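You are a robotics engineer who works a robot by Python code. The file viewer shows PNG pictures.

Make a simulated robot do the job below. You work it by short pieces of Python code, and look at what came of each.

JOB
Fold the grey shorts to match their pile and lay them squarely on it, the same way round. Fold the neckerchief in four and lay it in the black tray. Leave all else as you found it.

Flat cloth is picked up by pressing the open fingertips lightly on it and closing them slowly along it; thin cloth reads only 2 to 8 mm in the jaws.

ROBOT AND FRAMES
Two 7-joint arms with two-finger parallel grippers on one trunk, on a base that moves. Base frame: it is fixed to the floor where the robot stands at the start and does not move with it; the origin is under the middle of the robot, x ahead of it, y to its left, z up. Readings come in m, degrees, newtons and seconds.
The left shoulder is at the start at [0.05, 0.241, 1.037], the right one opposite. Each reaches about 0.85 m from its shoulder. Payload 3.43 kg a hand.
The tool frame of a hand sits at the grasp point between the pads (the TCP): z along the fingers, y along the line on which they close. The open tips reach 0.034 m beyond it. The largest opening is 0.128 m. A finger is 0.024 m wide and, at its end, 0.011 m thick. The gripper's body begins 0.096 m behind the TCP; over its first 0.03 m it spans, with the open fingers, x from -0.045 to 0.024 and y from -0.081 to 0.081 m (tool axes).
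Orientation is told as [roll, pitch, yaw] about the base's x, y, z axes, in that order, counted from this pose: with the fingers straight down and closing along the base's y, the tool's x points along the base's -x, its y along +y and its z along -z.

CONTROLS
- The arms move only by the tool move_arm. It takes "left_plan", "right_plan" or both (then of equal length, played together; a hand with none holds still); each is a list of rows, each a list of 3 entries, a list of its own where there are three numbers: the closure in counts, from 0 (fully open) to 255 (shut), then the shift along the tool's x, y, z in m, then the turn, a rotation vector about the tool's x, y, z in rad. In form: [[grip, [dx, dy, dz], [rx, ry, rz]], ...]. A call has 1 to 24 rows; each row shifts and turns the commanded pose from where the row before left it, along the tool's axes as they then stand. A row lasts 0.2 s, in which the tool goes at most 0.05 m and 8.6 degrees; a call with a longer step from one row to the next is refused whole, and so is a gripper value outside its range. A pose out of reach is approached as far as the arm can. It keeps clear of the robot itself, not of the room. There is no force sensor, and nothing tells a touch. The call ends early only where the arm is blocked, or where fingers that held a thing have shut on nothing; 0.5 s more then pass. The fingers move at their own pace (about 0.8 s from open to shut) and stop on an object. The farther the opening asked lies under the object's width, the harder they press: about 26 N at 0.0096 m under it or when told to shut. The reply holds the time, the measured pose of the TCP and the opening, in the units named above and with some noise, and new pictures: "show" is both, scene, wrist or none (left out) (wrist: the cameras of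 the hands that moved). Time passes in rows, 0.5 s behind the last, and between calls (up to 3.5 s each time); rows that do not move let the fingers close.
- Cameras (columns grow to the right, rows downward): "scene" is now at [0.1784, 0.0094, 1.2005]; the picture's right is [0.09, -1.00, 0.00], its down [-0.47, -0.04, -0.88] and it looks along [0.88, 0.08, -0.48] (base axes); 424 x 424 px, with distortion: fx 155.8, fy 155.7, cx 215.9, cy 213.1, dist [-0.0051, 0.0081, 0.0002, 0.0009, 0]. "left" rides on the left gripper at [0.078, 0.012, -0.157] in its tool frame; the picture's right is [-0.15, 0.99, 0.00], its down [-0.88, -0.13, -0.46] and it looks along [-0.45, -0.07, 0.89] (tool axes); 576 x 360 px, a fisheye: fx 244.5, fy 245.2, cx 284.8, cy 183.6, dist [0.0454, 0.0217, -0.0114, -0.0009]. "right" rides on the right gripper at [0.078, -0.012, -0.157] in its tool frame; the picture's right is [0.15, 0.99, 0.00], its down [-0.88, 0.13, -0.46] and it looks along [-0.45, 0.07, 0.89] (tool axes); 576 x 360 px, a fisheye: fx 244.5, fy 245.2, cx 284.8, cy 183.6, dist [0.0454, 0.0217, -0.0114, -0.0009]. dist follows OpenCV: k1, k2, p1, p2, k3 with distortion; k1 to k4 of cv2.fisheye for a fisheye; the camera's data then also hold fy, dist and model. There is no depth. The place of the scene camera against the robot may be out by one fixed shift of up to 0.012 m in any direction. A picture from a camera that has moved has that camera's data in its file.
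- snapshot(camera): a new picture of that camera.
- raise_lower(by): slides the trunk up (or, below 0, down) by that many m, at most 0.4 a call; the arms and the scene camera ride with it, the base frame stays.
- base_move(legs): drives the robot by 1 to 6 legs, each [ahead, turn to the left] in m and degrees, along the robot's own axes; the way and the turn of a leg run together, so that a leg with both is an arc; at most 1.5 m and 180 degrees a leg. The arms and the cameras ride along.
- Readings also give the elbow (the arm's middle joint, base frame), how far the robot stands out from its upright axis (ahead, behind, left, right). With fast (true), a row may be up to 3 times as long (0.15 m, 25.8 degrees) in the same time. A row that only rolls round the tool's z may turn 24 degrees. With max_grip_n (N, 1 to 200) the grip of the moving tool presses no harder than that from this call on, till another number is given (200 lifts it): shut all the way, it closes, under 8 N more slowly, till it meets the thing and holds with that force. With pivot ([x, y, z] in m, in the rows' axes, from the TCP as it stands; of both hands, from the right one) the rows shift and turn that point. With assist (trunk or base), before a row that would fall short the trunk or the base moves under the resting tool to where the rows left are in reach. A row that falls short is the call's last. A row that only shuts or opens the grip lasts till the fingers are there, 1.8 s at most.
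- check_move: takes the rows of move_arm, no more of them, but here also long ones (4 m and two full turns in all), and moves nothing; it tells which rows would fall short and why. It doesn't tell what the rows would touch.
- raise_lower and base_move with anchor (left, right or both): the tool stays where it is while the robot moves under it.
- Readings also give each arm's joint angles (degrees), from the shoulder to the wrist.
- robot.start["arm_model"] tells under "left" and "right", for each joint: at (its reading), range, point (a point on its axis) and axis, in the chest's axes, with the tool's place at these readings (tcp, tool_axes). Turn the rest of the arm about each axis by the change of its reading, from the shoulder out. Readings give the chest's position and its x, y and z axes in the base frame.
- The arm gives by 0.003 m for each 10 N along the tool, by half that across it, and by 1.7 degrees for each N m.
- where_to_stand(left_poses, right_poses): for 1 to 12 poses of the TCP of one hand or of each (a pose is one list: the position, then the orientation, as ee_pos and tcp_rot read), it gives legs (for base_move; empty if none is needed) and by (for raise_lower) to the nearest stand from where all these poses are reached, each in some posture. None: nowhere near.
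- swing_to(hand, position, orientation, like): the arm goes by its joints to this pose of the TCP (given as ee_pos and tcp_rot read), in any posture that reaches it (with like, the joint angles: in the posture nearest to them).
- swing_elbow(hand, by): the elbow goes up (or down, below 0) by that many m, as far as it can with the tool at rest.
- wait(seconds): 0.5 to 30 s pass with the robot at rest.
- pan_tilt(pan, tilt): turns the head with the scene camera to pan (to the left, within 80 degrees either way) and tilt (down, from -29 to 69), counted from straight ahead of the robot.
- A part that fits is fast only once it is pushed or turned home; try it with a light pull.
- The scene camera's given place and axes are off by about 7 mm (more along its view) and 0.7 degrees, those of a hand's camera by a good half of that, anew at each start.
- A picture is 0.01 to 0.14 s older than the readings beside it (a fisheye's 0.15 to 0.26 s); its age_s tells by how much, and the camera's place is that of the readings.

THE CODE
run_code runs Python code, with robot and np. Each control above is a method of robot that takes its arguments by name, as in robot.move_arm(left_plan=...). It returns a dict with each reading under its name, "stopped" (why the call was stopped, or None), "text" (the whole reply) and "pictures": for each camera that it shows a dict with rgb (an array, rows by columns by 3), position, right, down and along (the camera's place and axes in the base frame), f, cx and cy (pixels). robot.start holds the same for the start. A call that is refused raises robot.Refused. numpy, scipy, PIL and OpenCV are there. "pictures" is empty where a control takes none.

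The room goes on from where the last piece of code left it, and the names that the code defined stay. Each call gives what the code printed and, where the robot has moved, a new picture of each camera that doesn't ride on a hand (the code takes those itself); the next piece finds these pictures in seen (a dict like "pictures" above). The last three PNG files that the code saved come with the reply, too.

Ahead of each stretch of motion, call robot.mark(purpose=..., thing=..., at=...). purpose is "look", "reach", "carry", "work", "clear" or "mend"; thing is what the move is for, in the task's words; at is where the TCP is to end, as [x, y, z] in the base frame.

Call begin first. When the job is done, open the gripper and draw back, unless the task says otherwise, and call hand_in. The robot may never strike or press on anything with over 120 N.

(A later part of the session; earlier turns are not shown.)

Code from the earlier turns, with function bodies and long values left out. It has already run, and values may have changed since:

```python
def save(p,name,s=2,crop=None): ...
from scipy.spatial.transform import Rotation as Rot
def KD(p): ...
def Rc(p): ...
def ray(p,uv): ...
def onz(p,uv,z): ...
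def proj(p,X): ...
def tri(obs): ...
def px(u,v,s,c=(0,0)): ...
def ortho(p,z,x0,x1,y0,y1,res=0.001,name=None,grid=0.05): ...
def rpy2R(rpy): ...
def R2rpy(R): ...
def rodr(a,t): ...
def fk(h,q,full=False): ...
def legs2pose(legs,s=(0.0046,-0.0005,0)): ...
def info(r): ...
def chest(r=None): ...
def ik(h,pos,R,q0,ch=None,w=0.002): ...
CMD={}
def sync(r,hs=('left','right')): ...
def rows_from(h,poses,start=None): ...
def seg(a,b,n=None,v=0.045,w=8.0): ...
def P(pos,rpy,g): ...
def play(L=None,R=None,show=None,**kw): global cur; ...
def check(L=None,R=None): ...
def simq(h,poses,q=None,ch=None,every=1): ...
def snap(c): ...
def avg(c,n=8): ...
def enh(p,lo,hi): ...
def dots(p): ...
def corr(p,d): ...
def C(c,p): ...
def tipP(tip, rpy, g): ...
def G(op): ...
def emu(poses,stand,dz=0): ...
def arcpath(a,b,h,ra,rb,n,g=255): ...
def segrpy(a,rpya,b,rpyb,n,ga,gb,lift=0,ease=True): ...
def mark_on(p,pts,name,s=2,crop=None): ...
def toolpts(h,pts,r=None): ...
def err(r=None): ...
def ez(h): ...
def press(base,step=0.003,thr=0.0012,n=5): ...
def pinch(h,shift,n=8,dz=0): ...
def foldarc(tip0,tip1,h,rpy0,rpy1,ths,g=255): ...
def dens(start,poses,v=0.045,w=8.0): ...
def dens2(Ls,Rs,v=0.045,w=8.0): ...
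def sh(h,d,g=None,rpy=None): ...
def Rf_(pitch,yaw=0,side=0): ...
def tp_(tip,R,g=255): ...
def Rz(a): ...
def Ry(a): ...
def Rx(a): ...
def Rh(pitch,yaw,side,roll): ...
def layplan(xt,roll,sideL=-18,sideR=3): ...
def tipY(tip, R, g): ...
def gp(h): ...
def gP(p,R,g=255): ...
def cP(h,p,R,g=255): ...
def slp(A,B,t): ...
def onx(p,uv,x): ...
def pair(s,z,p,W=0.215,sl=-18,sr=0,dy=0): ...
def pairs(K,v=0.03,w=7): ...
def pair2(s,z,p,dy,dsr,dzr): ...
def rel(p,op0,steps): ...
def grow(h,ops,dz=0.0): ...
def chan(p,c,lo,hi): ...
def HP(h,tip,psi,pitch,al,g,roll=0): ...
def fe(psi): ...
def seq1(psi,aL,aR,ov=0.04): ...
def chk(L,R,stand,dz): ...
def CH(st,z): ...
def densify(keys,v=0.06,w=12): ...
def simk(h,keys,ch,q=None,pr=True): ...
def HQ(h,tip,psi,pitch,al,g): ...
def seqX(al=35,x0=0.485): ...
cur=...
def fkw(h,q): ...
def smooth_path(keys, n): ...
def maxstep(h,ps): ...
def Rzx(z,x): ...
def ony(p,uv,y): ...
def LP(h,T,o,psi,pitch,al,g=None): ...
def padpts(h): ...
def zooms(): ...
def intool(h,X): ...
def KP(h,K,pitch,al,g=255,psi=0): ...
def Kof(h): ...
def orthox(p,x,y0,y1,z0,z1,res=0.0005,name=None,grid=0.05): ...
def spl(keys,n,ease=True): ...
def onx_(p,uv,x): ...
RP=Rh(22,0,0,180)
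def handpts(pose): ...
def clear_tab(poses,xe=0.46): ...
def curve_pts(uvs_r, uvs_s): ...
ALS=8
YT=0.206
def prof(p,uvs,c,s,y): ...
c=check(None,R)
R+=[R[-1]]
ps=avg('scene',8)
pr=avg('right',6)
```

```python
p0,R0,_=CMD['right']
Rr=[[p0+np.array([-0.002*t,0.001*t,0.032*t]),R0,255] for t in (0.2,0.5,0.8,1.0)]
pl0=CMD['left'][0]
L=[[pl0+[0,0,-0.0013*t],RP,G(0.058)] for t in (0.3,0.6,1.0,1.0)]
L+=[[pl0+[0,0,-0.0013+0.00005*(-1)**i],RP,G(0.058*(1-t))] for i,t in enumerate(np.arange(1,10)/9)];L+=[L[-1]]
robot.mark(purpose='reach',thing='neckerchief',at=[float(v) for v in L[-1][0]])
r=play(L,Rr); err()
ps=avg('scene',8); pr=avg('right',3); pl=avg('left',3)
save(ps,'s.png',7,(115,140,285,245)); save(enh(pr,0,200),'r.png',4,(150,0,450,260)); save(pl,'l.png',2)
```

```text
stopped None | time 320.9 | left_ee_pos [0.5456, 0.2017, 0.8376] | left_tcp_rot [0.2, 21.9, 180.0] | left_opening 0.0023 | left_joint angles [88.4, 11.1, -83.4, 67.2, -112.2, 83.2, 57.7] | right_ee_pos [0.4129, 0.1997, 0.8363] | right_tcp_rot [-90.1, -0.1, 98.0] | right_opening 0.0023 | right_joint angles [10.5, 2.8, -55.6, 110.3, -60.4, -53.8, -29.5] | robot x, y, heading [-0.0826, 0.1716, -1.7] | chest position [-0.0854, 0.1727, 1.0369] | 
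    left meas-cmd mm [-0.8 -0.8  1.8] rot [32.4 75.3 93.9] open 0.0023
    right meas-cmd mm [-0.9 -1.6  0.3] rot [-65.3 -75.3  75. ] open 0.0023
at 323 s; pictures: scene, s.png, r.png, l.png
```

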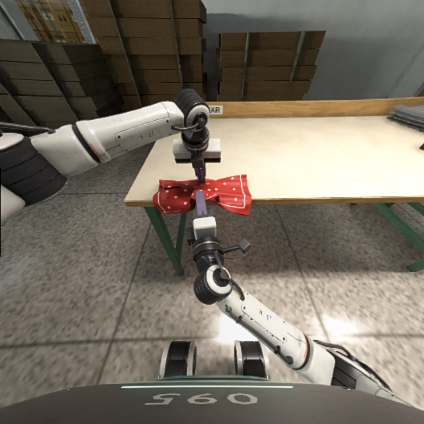

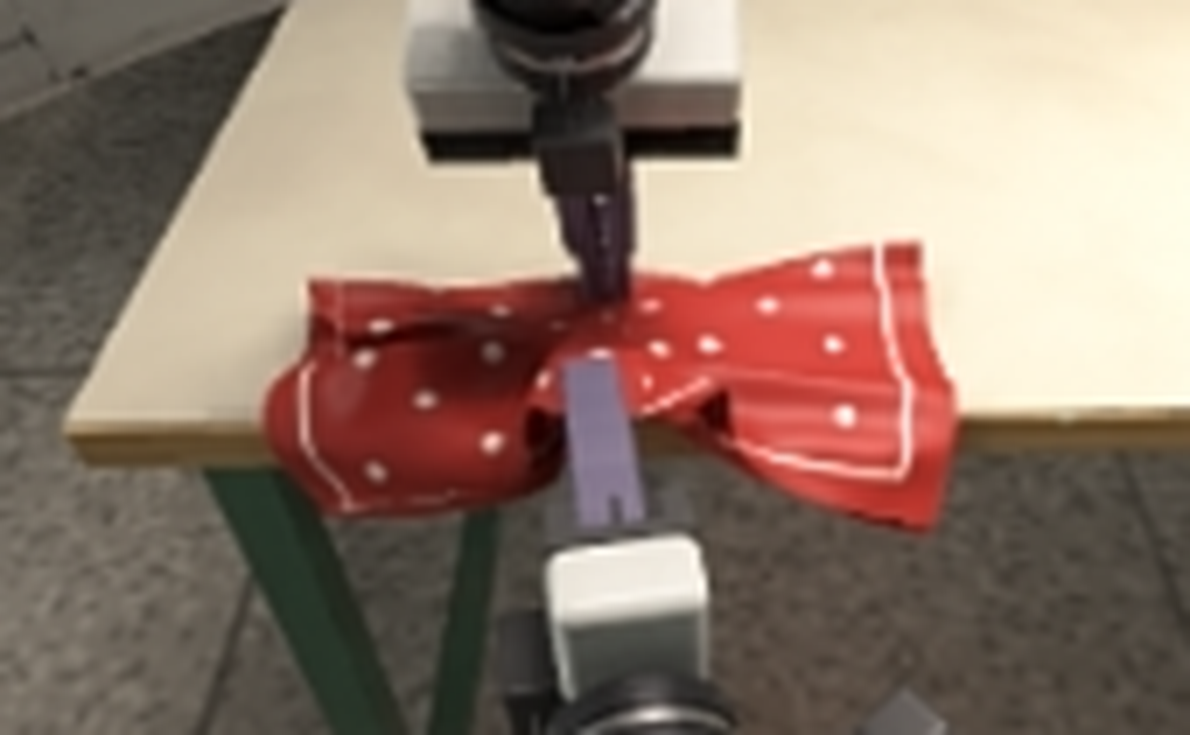

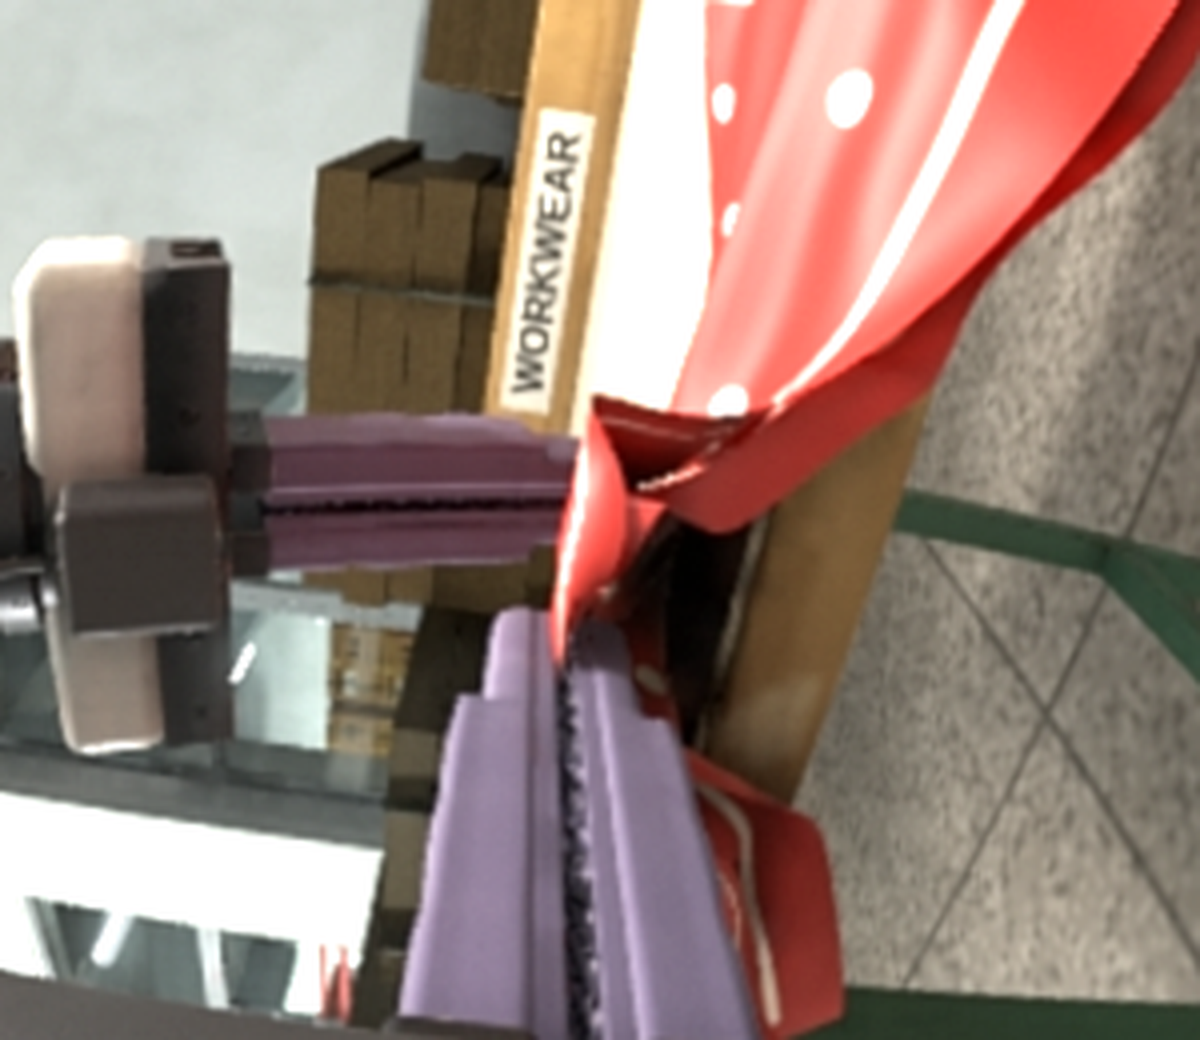

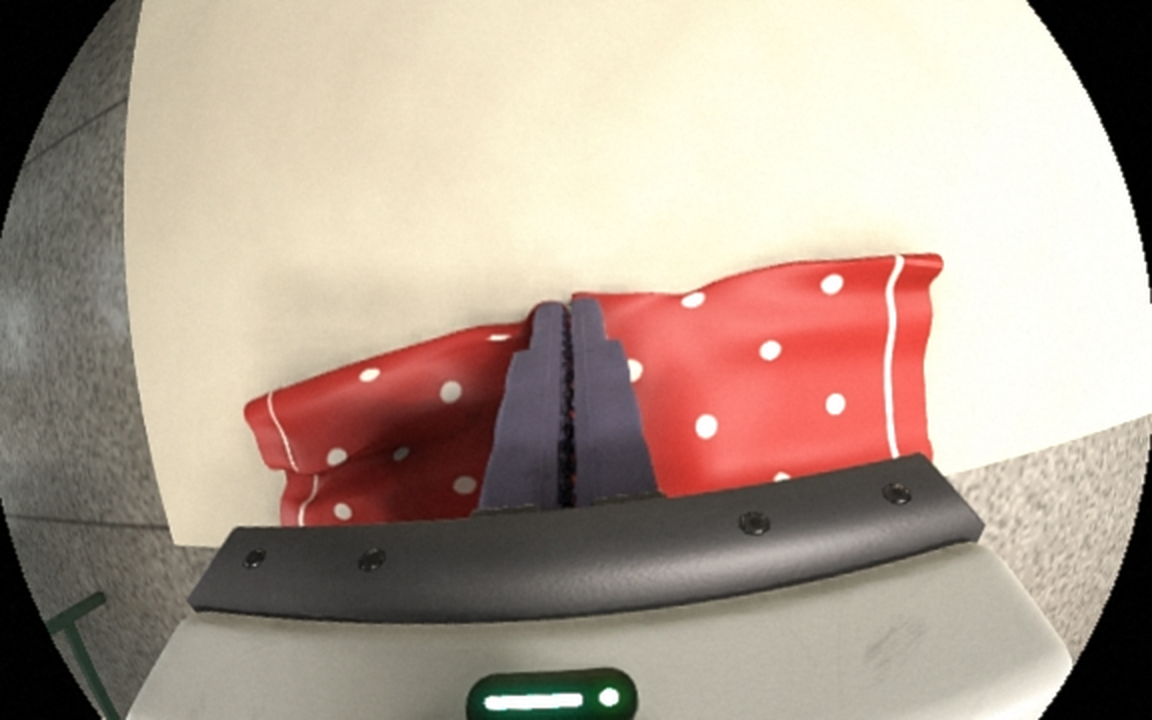

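```python
R0=np.diag([-1.,1.,-1.]); err()
pL,RL_,_=CMD['left'];pR,RR_,_=CMD['right']
n=13;L=[];R=[]
for i in range(1,n+1):
    t=i/n;s=0.5*t+0.5*(0.5-0.5*np.cos(np.pi*t));h=0.255*s
    L.append([pL+[-0.03*s,0,h],RL_,255]);R.append([pR+[-0.03*s+0.001*min(1,s*8),0,max(0,h-0.014*min(1,s*8))],RR_,255])
print(maxstep('left',L));c=check(L,R)
ok=np.degrees(Rot.from_matrix(rpy2R(cur['left_tcp_rot'])@CMD['left'][1].T).magnitude())<1
if 'every row' in c['text'] and ok:
    robot.mark(purpose='work',thing='neckerchief',at=[float(v) for v in L[-1][0]])
    r=play(L,R); err()
    ps=avg('scene',3); pr=avg('right',2); pl=avg('left',2)
    save(ps,'s.png',4,(80,20,330,260)); save(enh(pr,0,220),'r.png',2); save(pl,'l.png',2)
```

```text
    left meas-cmd mm [-0.8 -0.8  1.8] rot [-0.2  0.1 -0.1] open 0.0023
    right meas-cmd mm [-0.9 -1.6  0.3] rot [ 0.1 -0.1 -0. ] open 0.0023
(np.float64(0.0253), np.float64(0.0))
every row is in reach
stopped None | time 325.6 | left_ee_pos [0.5166, 0.2019, 1.0904] | left_tcp_rot [0.1, 21.9, 180.0] | left_opening 0.0023 | left_joint angles [113.4, 2.8, -73.4, 48.8, -100.4, 103.9, 46.4] | right_ee_pos [0.3837, 0.2002, 1.0773] | right_tcp_rot [-90.1, -0.1, 98.0] | right_opening 0.0023 | right_joint angles [41.3, -13.3, -52.3, 127.1, -35.4, -92.0, -60.7] | robot x, y, heading [-0.0826, 0.1716, -1.7] | chest position [-0.085, 0.1727, 1.0366] | 
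    left meas-cmd mm [ 0.2 -0.6 -0.4] rot [-0.1  0.1 -0. ] open 0.0023
    right meas-cmd mm [-1.1 -1.1  0.3] rot [ 0.1 -0.1 -0. ] open 0.0023
at 327 s; pictures: scene, s.png, r.png, l.png
```

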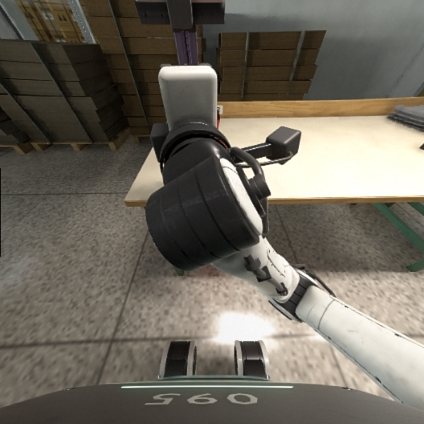

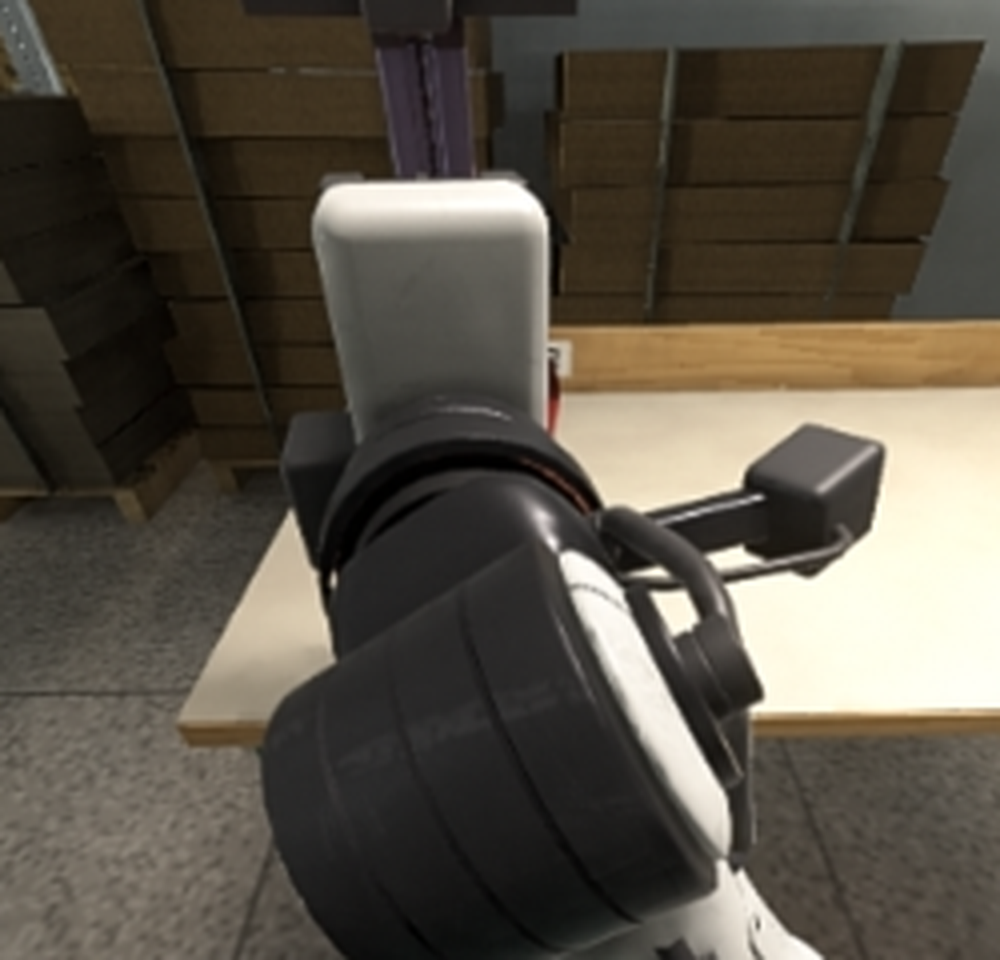

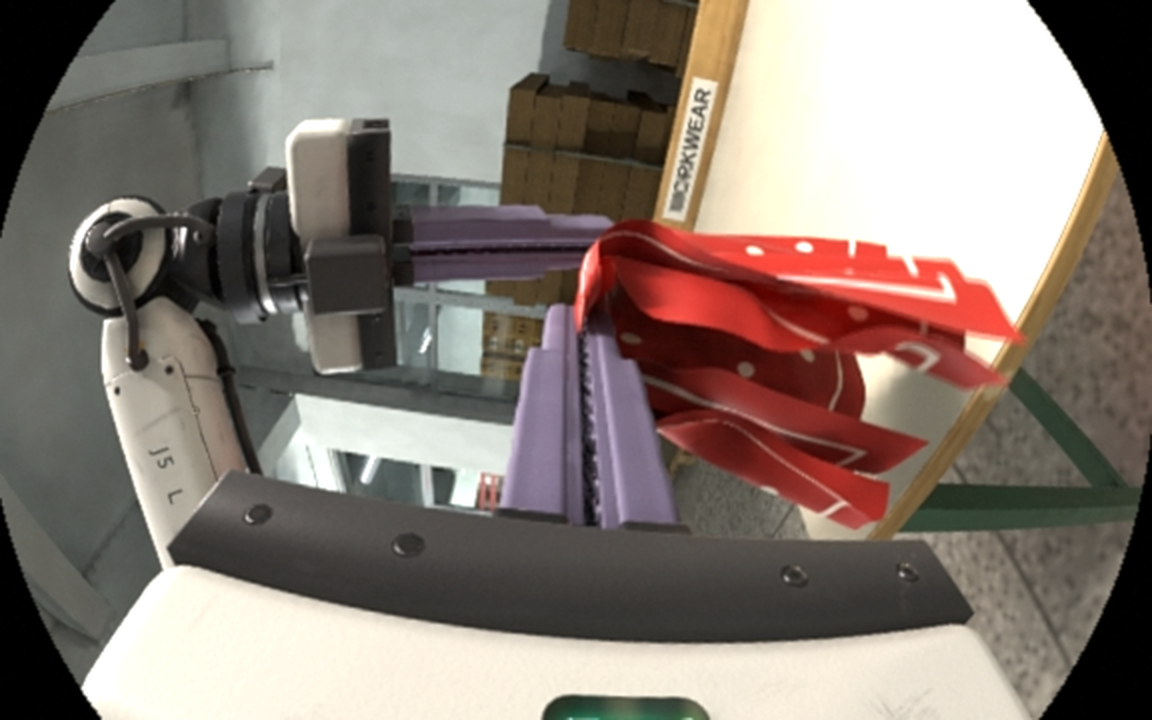

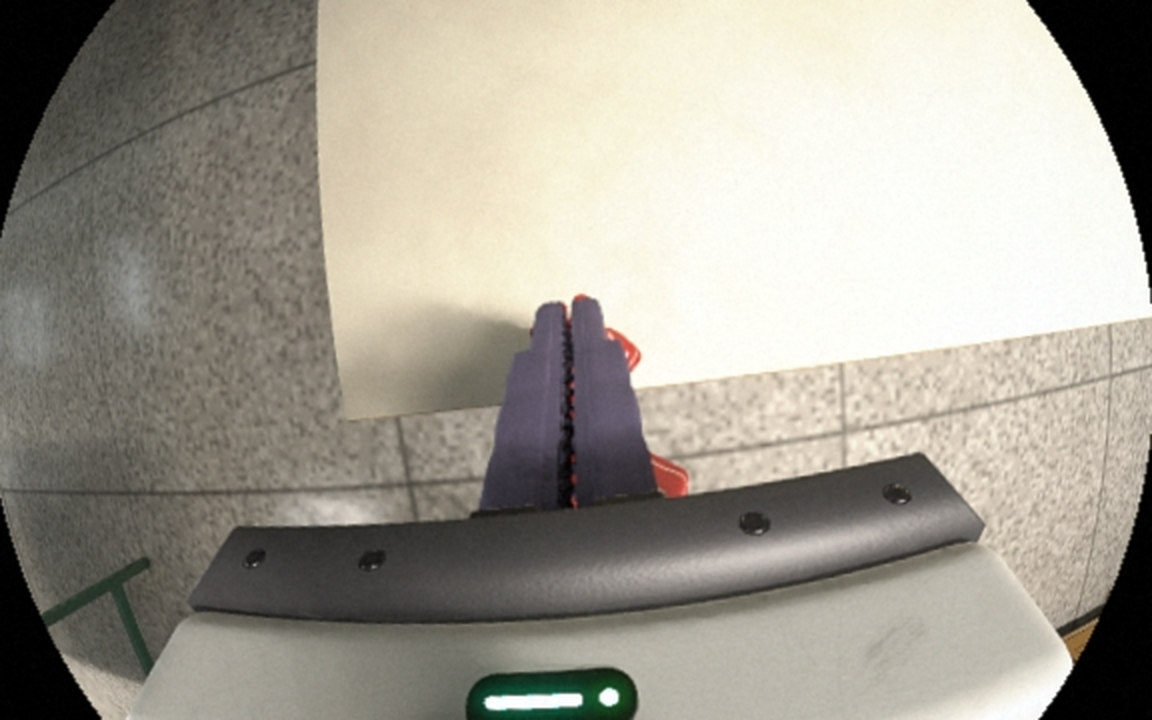

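```python
pr=avg('right',6); pl=avg('left',4)
save(enh(pr,0,230),'r.png',5,(270,90,540,280)); save(pl,'l.png',6,(240,130,370,270))
print('B',tri([(pr,px(1025,340,2)),(pl,px(688,478,2))]))
print('crest R',tri([(pr,px(885,247,2)),(pl,px(622,330,2))]))
tipR=CMD['right'][0]+0.034*CMD['right'][1][:,2]
for nm,uv in [('B',(1025,340)),('D',(1007,380)),('C',(928,440)),('A',(885,515))]:
    d=ray(pr,[px(*uv,2)])[0]
    for Ld in (0.19,0.21):
        t=np.linspace(0.15,0.5,400);X=pr['position']+t[:,None]*d;e=np.abs(np.linalg.norm(X-(tipR-[0.02,0,0]),axis=1)-Ld);print(nm,Ld,X[np.argmin(e)].round(3),end='  ')
    print()
```

```text
B (array([0.3887, 0.1444, 0.8797]), [0.012, 0.012])
crest R (array([0.5205, 0.1697, 0.8725]), [0.0026, 0.0026])
B 0.19 [0.372 0.151 0.897]  B 0.21 [0.389 0.157 0.873]  
D 0.19 [0.373 0.171 0.892]  D 0.21 [0.388 0.179 0.869]  
C 0.19 [0.395 0.225 0.888]  C 0.21 [0.41  0.237 0.87 ]  
A 0.19 [0.381 0.268 0.898]  A 0.21 [0.393 0.282 0.882]
at 327 s; pictures: r.png, l.png
```

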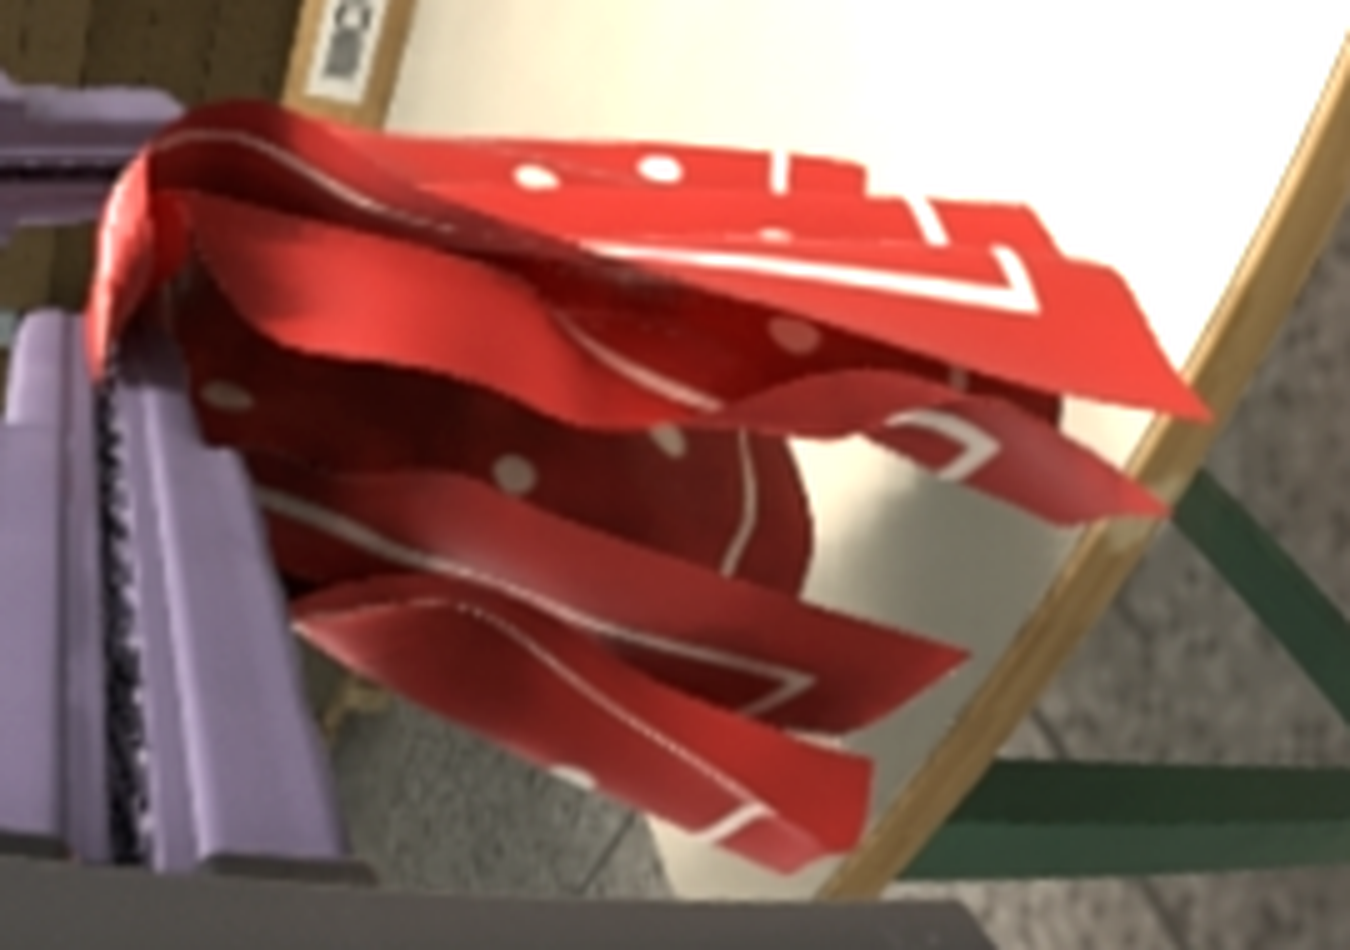

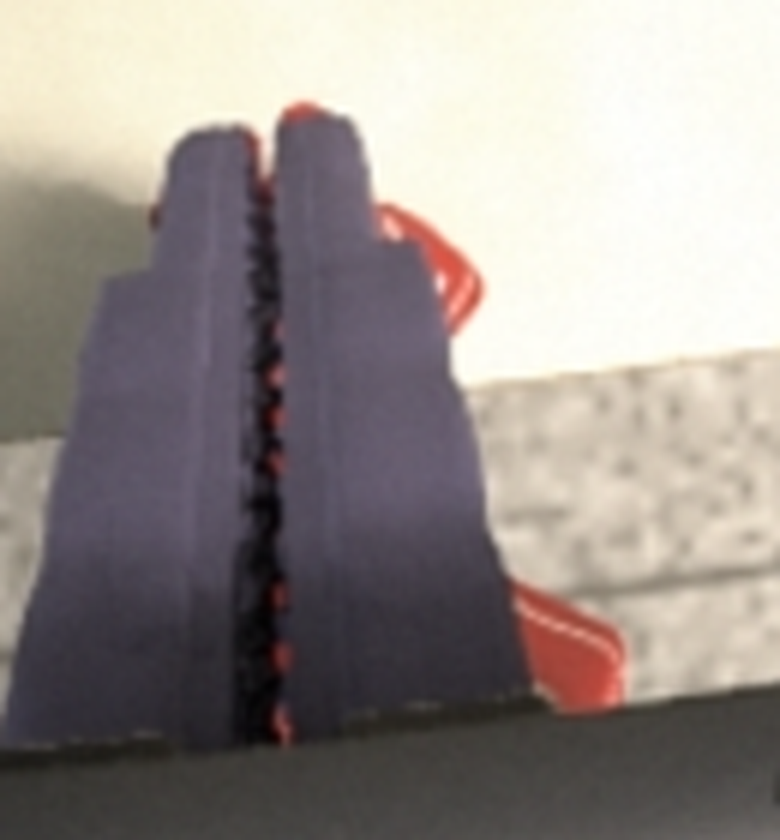

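```python
RL0=CMD['left'][1].copy();RR0=CMD['right'][1].copy()
F0=np.array([0.464,0.2035,CMD['right'][0][2]])
gL=np.array([0.058,0,0.]);gR=np.array([-0.055,0,0.])      # pivots on the fold line
oL=RL0.T@(CMD['left'][0]-(F0+gL));oR=RR0.T@(CMD['right'][0]-(F0+gR))
def pair(F,lam,phL=0,phR=0,p=0,q=0,gl=255,gr=255):
    Z=Rz(lam);A=Z@Rx(-phL)@Ry(q)@RL0;B=Z@Ry(p)@Rx(-phR)@RR0;F=np.array(F,float)
    return [F+Z@gL+A@oL,A,gl],[F+Z@gR+B@oR,B,gr]
print(Ry(10).round(2)[:,0],Rx(10).round(2)[:,1])
LAY=[(-0.205,1.06,8,8,14),(-0.205,1.012,10,10,16),(-0.10,1.005,18,18,18),(-0.03,0.985,28,30,22),(0.02,0.945,36,42,26),(0.06,0.905,43,54,29),(0.10,0.85,48,65,32)]
def layposes(O,lam,LAY=LAY):
    f,e=fe(lam);Ls=[];Rs=[]
    for s,z,a_,b_,p in LAY:
        l,r_=pair(np.array([O[0],O[1],z])+s*e+0.012*f,lam,a_,b_,p);Ls.append(l);Rs.append(r_)
    return Ls,Rs
O=(0.678,-0.987)
def score(lam,st,z):
    Ls,Rs=layposes(O,lam);c,Rn=CH(st,z);dl=[];dr=[];ax=[];hd=[]
    for l,r_ in zip(Ls,Rs):
        wl=Rn.T@(l[0]-0.236*l[1][:,2]-c);wr=Rn.T@(r_[0]-0.236*r_[1][:,2]-c)
        dl.append(np.linalg.norm(wl-[0.05,0.241,0]));dr.append(np.linalg.norm(wr-[0.05,-0.241,0]));ax.append(min(wr[0],wl[0]));hd.append(np.linalg.norm(wr-[0.13,0,0.17]))
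    return round(max(dl),3),round(min(dl),3),round(max(dr),3),round(min(dr),3),round(min(ax),3),round(min(hd),3)
res=[]
for lam in (15,105):
  for th in (-45,-30,-15,0,15,30):
    best=None
    for x in np.arange(0.0,0.28,0.02):
      for y in np.arange(-1.2,-0.55,0.025):
        for z in (1.04,1.12,1.2):
            s=score(lam,(x,y,th),z);m=min(0.60-s[0],s[1]-0.25,0.60-s[2],s[3]-0.25,s[4]-0.25,s[5]-0.17)
            if best is None or m>best[0]: best=(round(m,3),round(x,2),round(y,3),z,s)
    print(lam,th,best)
```

```text
[ 0.98  0.   -0.17] [0.   0.98 0.17]
15 -45 (np.float64(0.003), np.float64(0.08), np.float64(-0.875), 1.2, (np.float64(0.597), np.float64(0.339), np.float64(0.569), np.float64(0.495), np.float64(0.254), np.float64(0.396)))
15 -30 (np.float64(0.021), np.float64(0.1), np.float64(-0.975), 1.2, (np.float64(0.579), np.float64(0.357), np.float64(0.5), np.float64(0.427), np.float64(0.273), np.float64(0.355)))
15 -15 (np.float64(0.024), np.float64(0.1), np.float64(-1.1), 1.2, (np.float64(0.571), np.float64(0.411), np.float64(0.537), np.float64(0.383), np.float64(0.274), np.float64(0.339)))
15 0 (np.float64(0.029), np.float64(0.14), np.float64(-1.175), 1.2, (np.float64(0.565), np.float64(0.439), np.float64(0.537), np.float64(0.303), np.float64(0.279), np.float64(0.32)))
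15 15 (np.float64(-0.013), np.float64(0.16), np.float64(-1.2), 1.2, (np.float64(0.598), np.float64(0.486), np.float64(0.511), np.float64(0.237), np.float64(0.263), np.float64(0.311)))
15 30 (np.float64(-0.072), np.float64(0.14), np.float64(-1.2), 1.2, (np.float64(0.672), np.float64(0.569), np.float64(0.47), np.float64(0.193), np.float64(0.228), np.float64(0.324)))
105 -45 (np.float64(-0.24), np.float64(0.28), np.float64(-1.0), 1.12, (np.float64(0.416), np.float64(0.192), np.float64(0.84), np.float64(0.527), np.float64(0.157), np.float64(0.427)))
105 -30 (np.float64(-0.182), np.float64(0.28), np.float64(-0.975), 1.12, (np.float64(0.475), np.float64(0.275), np.float64(0.782), np.float64(0.47), np.float64(0.175), np.float64(0.436)))
105 -15 (np.float64(-0.119), np.float64(0.28), np.float64(-0.975), 1.12, (np.float64(0.535), np.float64(0.325), np.float64(0.719), np.float64(0.408), np.float64(0.164), np.float64(0.444)))
105 0 (np.float64(-0.089), np.float64(0.26), np.float64(-1.1), 1.12, (np.float64(0.578), np.float64(0.268), np.float64(0.689), np.float64(0.377), np.float64(0.161), np.float64(0.412)))
105 15 (np.float64(-0.057), np.float64(0.24), np.float64(-1.15), 1.12, (np.float64(0.652), np.float64(0.287), np.float64(0.656), np.float64(0.349), np.float64(0.193), np.float64(0.423)))
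105 30 (np.float64(-0.068), np.float64(0.28), np.float64(-1.2), 1.2, (np.float64(0.655), np.float64(0.314), np.float64(0.58), np.float64(0.317), np.float64(0.182), np.float64(0.457)))
at 327 s; pictures: none, as the robot has not moved
```

```python
def approach(O,lam,F_from,lam_from,n,LAY=LAY):
    f,e=fe(lam);s,z,a_,b_,p=LAY[0];F1=np.array([O[0],O[1],z])+s*e+0.012*f;Ls=[];Rs=[]
    for i in range(1,n+1):
        t=i/n;t=0.5*t+0.5*(0.5-0.5*np.cos(np.pi*t))
        l,r_=pair(F_from+(F1-F_from)*t,lam_from+(lam-lam_from)*t,a_*t,b_*t,p*t);Ls.append(l);Rs.append(r_)
    return Ls,Rs
c_,Rn_=chest();hd=np.degrees(np.arctan2(Rn_[1,0],Rn_[0,0]));Frel=Rn_.T@(F0-c_)
for st,dz in [((0.10,-0.975,-30),0.16),((0.12,-0.93,-30),0.16),((0.12,-1.0,-22),0.16),((0.12,-1.05,-15),0.16),((0.13,-1.15,0),0.16),((0.14,-0.98,-22),0.12)]:
    Ff=np.array([st[0],st[1],c_[2]+dz])+Rz(st[2])@Frel
    La,Ra=approach(O,15,Ff,st[2]-hd,6);Ls,Rs=layposes(O,15)
    print(st,dz,score(15,st,c_[2]+dz)[:4],chk(La+Ls[1:],Ra+Rs[1:],st,dz)[:400])
```

```text
(0.1, -0.975, -30) 0.16 (np.float64(0.579), np.float64(0.356), np.float64(0.499), np.float64(0.427)) right hand would fall short: row 12 (row 12: the arm would meet the robot's body; short by 0.023 m and 4.0 degrees; the last pose is in reach with the trunk moved by -0.1 m; with assist the robot looks for a place from which the rows are in reach)
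(0.12, -0.93, -30) 0.16 (np.float64(0.595), np.float64(0.339), np.float64(0.462), np.float64(0.4)) every row is in reach
(0.12, -1.0, -22) 0.16 (np.float64(0.582), np.float64(0.363), np.float64(0.476), np.float64(0.379)) every row is in reach
(0.12, -1.05, -15) 0.16 (np.float64(0.582), np.float64(0.389), np.float64(0.489), np.float64(0.359)) every row is in reach
(0.13, -1.15, 0) 0.16 (np.float64(0.585), np.float64(0.444), np.float64(0.519), np.float64(0.302)) right hand would fall short: row 12 (row 12: the arm would meet the robot's body; short by 0.045 m and 8.0 degrees; no clear posture reaches the last pose from here; it does with the tool turned by [10.0, -4.0, 10.0] degrees about the base axes; with assist the robot looks for a place from which the rows are in reach)
(0.14, -0.98, -22) 0.12 (np.float64(0.588), np.float64(0.332), np.float64(0.435), np.float64(0.348)) every row is in reach
at 327 s; pictures: scene
```

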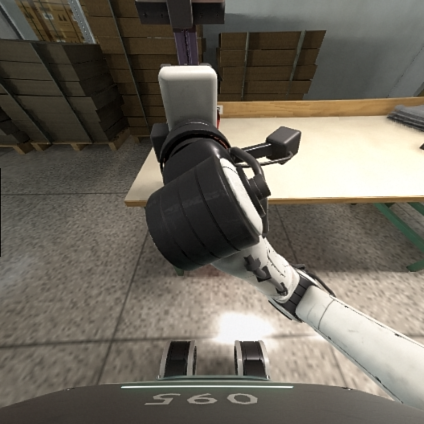

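```python
here=tuple(cur['robot x, y, heading'])
legs=[[0.14,-85],[0.93,0]];print(legs2pose(legs,here),legs2pose(legs+[[0.03,0],[0.113,64.7]],here))
robot.mark(purpose='carry',thing='neckerchief',at=[0.74,-1.19,1.06])
def rel_keep():
    c,Rn=chest();return {h:(Rn.T@(CMD[h][0]-c),Rn.T@CMD[h][1]) for h in CMD}
r=robot.raise_lower(by=0.13);cur=r;sync(r);info(r)
if not r['stopped']:
    r=robot.base_move(legs=legs);cur=r;sync(r);info(r)
    pr=snap('right');save(pr,'r.png',1.5)
```

```text
[ 6.20e-02 -8.46e-01 -8.67e+01] [  0.126  -0.963 -22.   ]
stopped None | time 329.1 | left_ee_pos [0.5166, 0.2025, 1.2194] | left_tcp_rot [0.1, 21.9, -180.0] | left_opening 0.0023 | left_joint angles [113.5, 3.0, -73.8, 49.1, -99.9, 103.6, 46.6] | right_ee_pos [0.3842, 0.2001, 1.2063] | right_tcp_rot [-90.1, 0.0, 98.0] | right_opening 0.0023 | right_joint angles [41.2, -13.1, -52.4, 127.1, -35.5, -91.8, -60.5] | robot x, y, heading [-0.0825, 0.1716, -1.7] | chest position [-0.0848, 0.1727, 1.1665] | 
stopped None | time 337.9 | left_ee_pos [0.1394, -1.4448, 1.2203] | left_tcp_rot [0.1, 22.0, 94.9] | left_opening 0.0023 | left_joint angles [113.5, 3.0, -73.8, 49.1, -99.9, 103.6, 46.7] | right_ee_pos [0.1255, -1.3128, 1.2071] | right_tcp_rot [-90.1, 0.0, 13.0] | right_opening 0.0023 | right_joint angles [41.2, -13.1, -52.3, 127.3, -35.2, -91.9, -60.7] | robot x, y, heading [0.0558, -0.8495, -86.7] | chest position [0.0589, -0.8482, 1.1665] |
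at 338 s; pictures: scene, r.png
```

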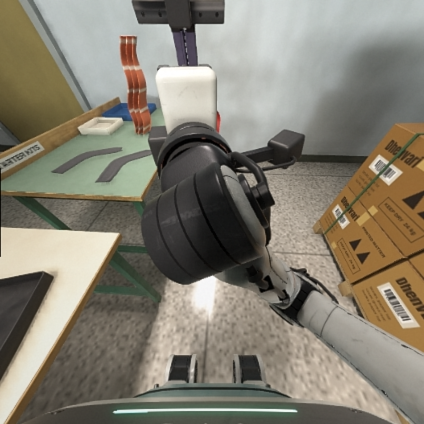

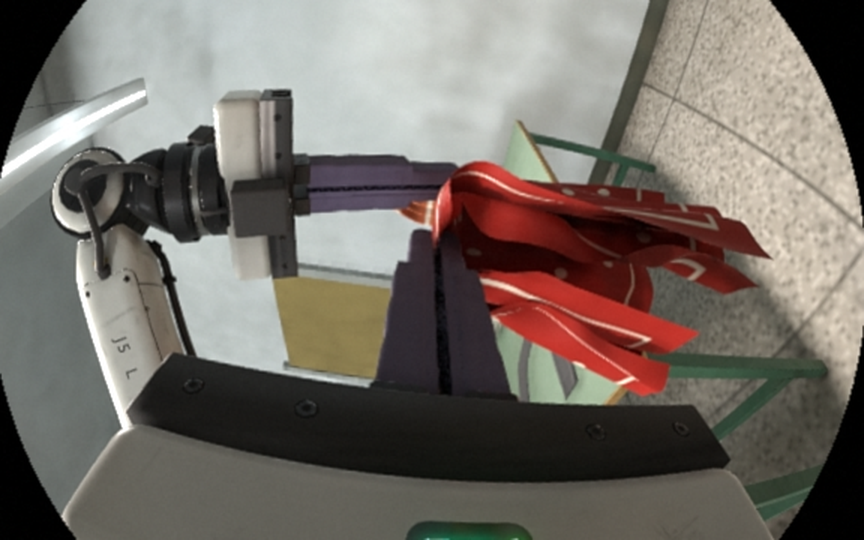

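```python
here=tuple(cur['robot x, y, heading'])
legs=[[0.028,0],[0.132,64.7]];print(legs2pose(legs,here))
r=robot.base_move(legs=legs);cur=r;sync(r);info(r)
ps=avg('scene',6);pr=avg('right',3);pl=avg('left',4);save(pr,'r.png',1.5);save(pl,'l.png',2);save(ps,'s.png',2)
```

```text
[  0.13   -0.979 -22.   ]
stopped None | time 342.8 | left_ee_pos [0.7058, -1.162, 1.2204] | left_tcp_rot [0.1, 21.9, 159.3] | left_opening 0.0023 | left_joint angles [113.6, 3.0, -73.8, 49.1, -99.9, 103.7, 46.6] | right_ee_pos [0.5807, -1.1171, 1.2072] | right_tcp_rot [-90.1, 0.0, 77.5] | right_opening 0.0023 | right_joint angles [41.2, -13.2, -52.4, 127.2, -35.4, -92.0, -60.7] | robot x, y, heading [0.1319, -0.9767, -22.1] | chest position [0.1328, -0.9781, 1.1665] |
at 345 s; pictures: scene, r.png, l.png, s.png
```

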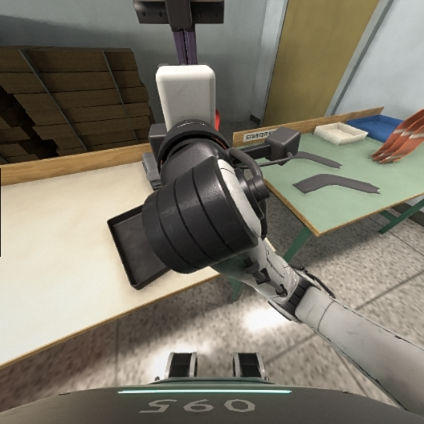

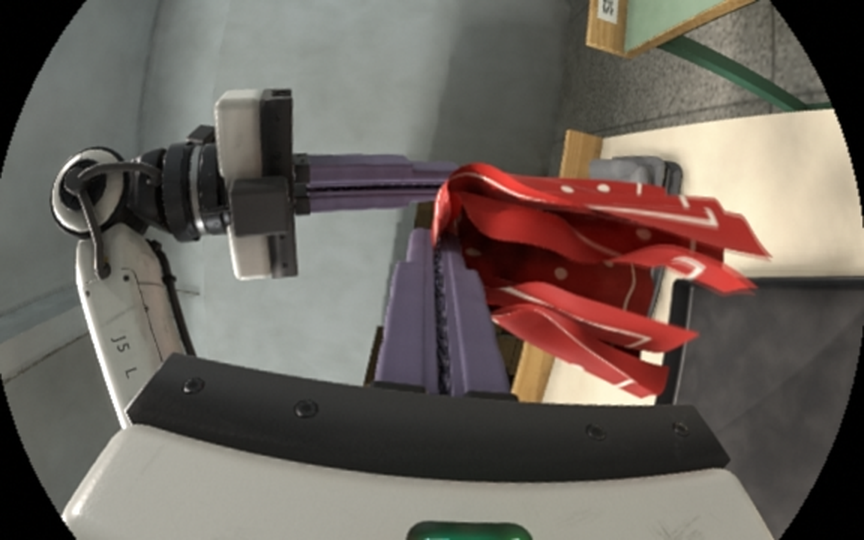

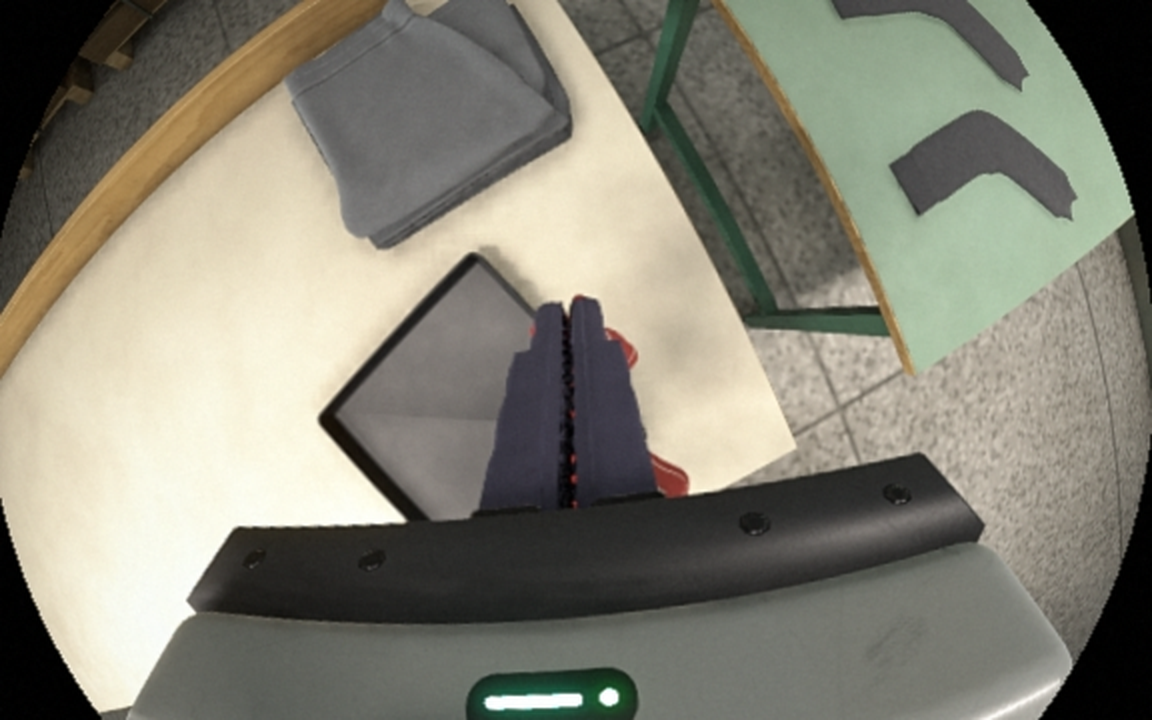

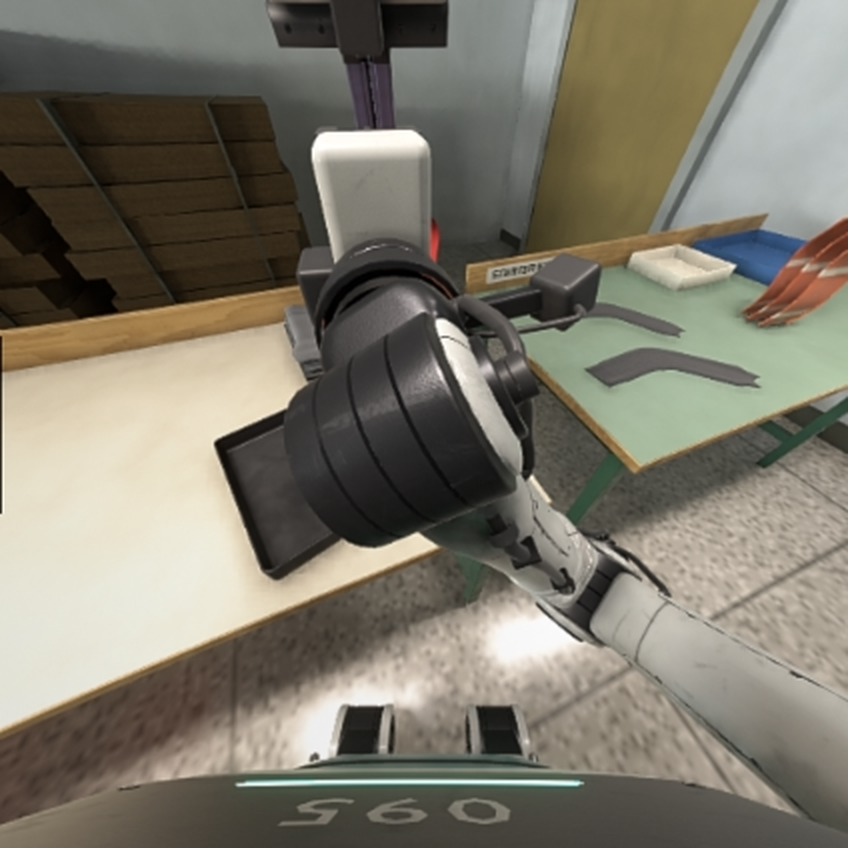

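```python
pc=C('scene',ps)
print('far-left',tri([(pl,px(319,419,2)),(pc,px(214,440,2))]),onz(pl,[px(319,419,2),px(474,251,2)],0.838).round(3))
print('scene corners',onz(pc,[px(214,440,2),px(264,572,2)],0.838).round(3))
ortho(pl,0.838,0.45,1.28,-1.36,-0.72,0.0008,'o1.png')
ortho(enh(pl,30,190),0.86,0.88,1.26,-1.33,-0.92,0.0004,'o2.png')
```

```text
far-left (array([ 0.7762, -0.8098,  0.8466]), [0.0015, 0.0015]) [[ 0.777 -0.806  0.838]
 [ 0.854 -1.091  0.838]]
scene corners [[ 0.787 -0.804  0.838]
 [ 0.501 -0.88   0.838]]
at 345 s; pictures: o1.png, o2.png
```

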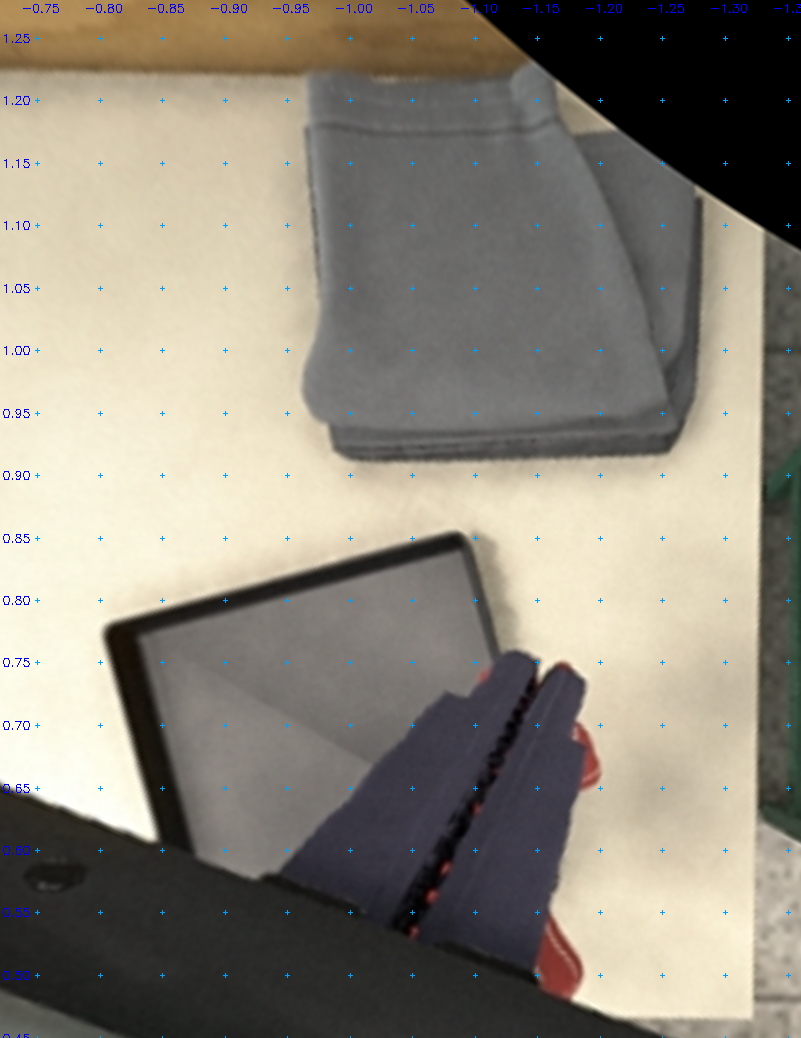

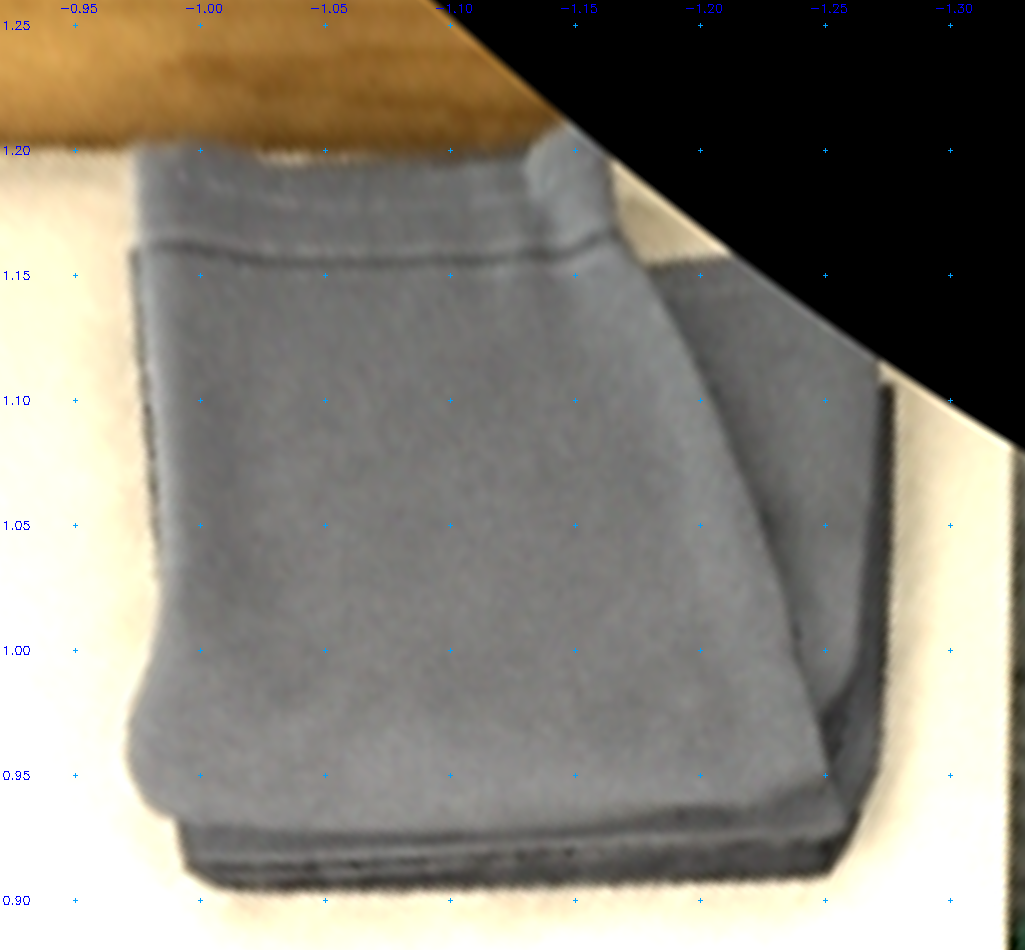

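```python
O=(0.677,-0.986)
c2_,Rn2=chest();hd2=np.degrees(np.arctan2(Rn2[1,0],Rn2[0,0]));lam0=hd2-hd
Ff=c2_+Rn2@Frel
l,r_=pair(Ff,lam0);print((l[0]-CMD['left'][0]).round(4),(r_[0]-CMD['right'][0]).round(4))
LAY0=[(-0.215,1.04,8,8,14)]
La,Ra=approach(O,15,Ff,lam0,12,LAY0);Ls,Rs=layposes(O,15)
print(maxstep('left',La),maxstep('right',Ra));c=check(La+Ls[1:],Ra+Rs[1:])
if 'every row' in c['text']:
    robot.mark(purpose='carry',thing='neckerchief',at=[float(v) for v in La[-1][0]])
    r=play(La,Ra); err()
    ps=avg('scene',4);pr=avg('right',2);pl=avg('left',2);save(pr,'r.png',2);save(pl,'l.png',2);save(ps,'s.png',5,(90,90,290,310))
```

```text
[0.0005 0.0004 0.0004] [ 0.002   0.0006 -0.0002]
(np.float64(0.0202), np.float64(3.9)) (np.float64(0.0221), np.float64(4.3))
every row is in reach
stopped None | time 348.1 | left_ee_pos [0.7938, -1.1765, 1.0543] | left_tcp_rot [8.8, 21.8, -161.9] | left_opening 0.0023 | left_joint angles [98.3, -2.9, -82.2, 35.3, -110.4, 87.6, 75.7] | right_ee_pos [0.6693, -1.2132, 1.046] | right_tcp_rot [-75.0, 5.7, 114.5] | right_opening 0.0023 | right_joint angles [39.2, 25.3, -35.3, 109.6, 43.9, -47.8, -91.5] | robot x, y, heading [0.132, -0.9768, -22.1] | chest position [0.1331, -0.9782, 1.1667] | 
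    left meas-cmd mm [-0.8 -0.4  0.5] rot [-0.2 -0.1 -0.2] open 0.0023
    right meas-cmd mm [ 0.2 -0.2 -0.1] rot [ 0.1 -0.  -0.2] open 0.0023
at 349 s; pictures: scene, r.png, l.png, s.png
```

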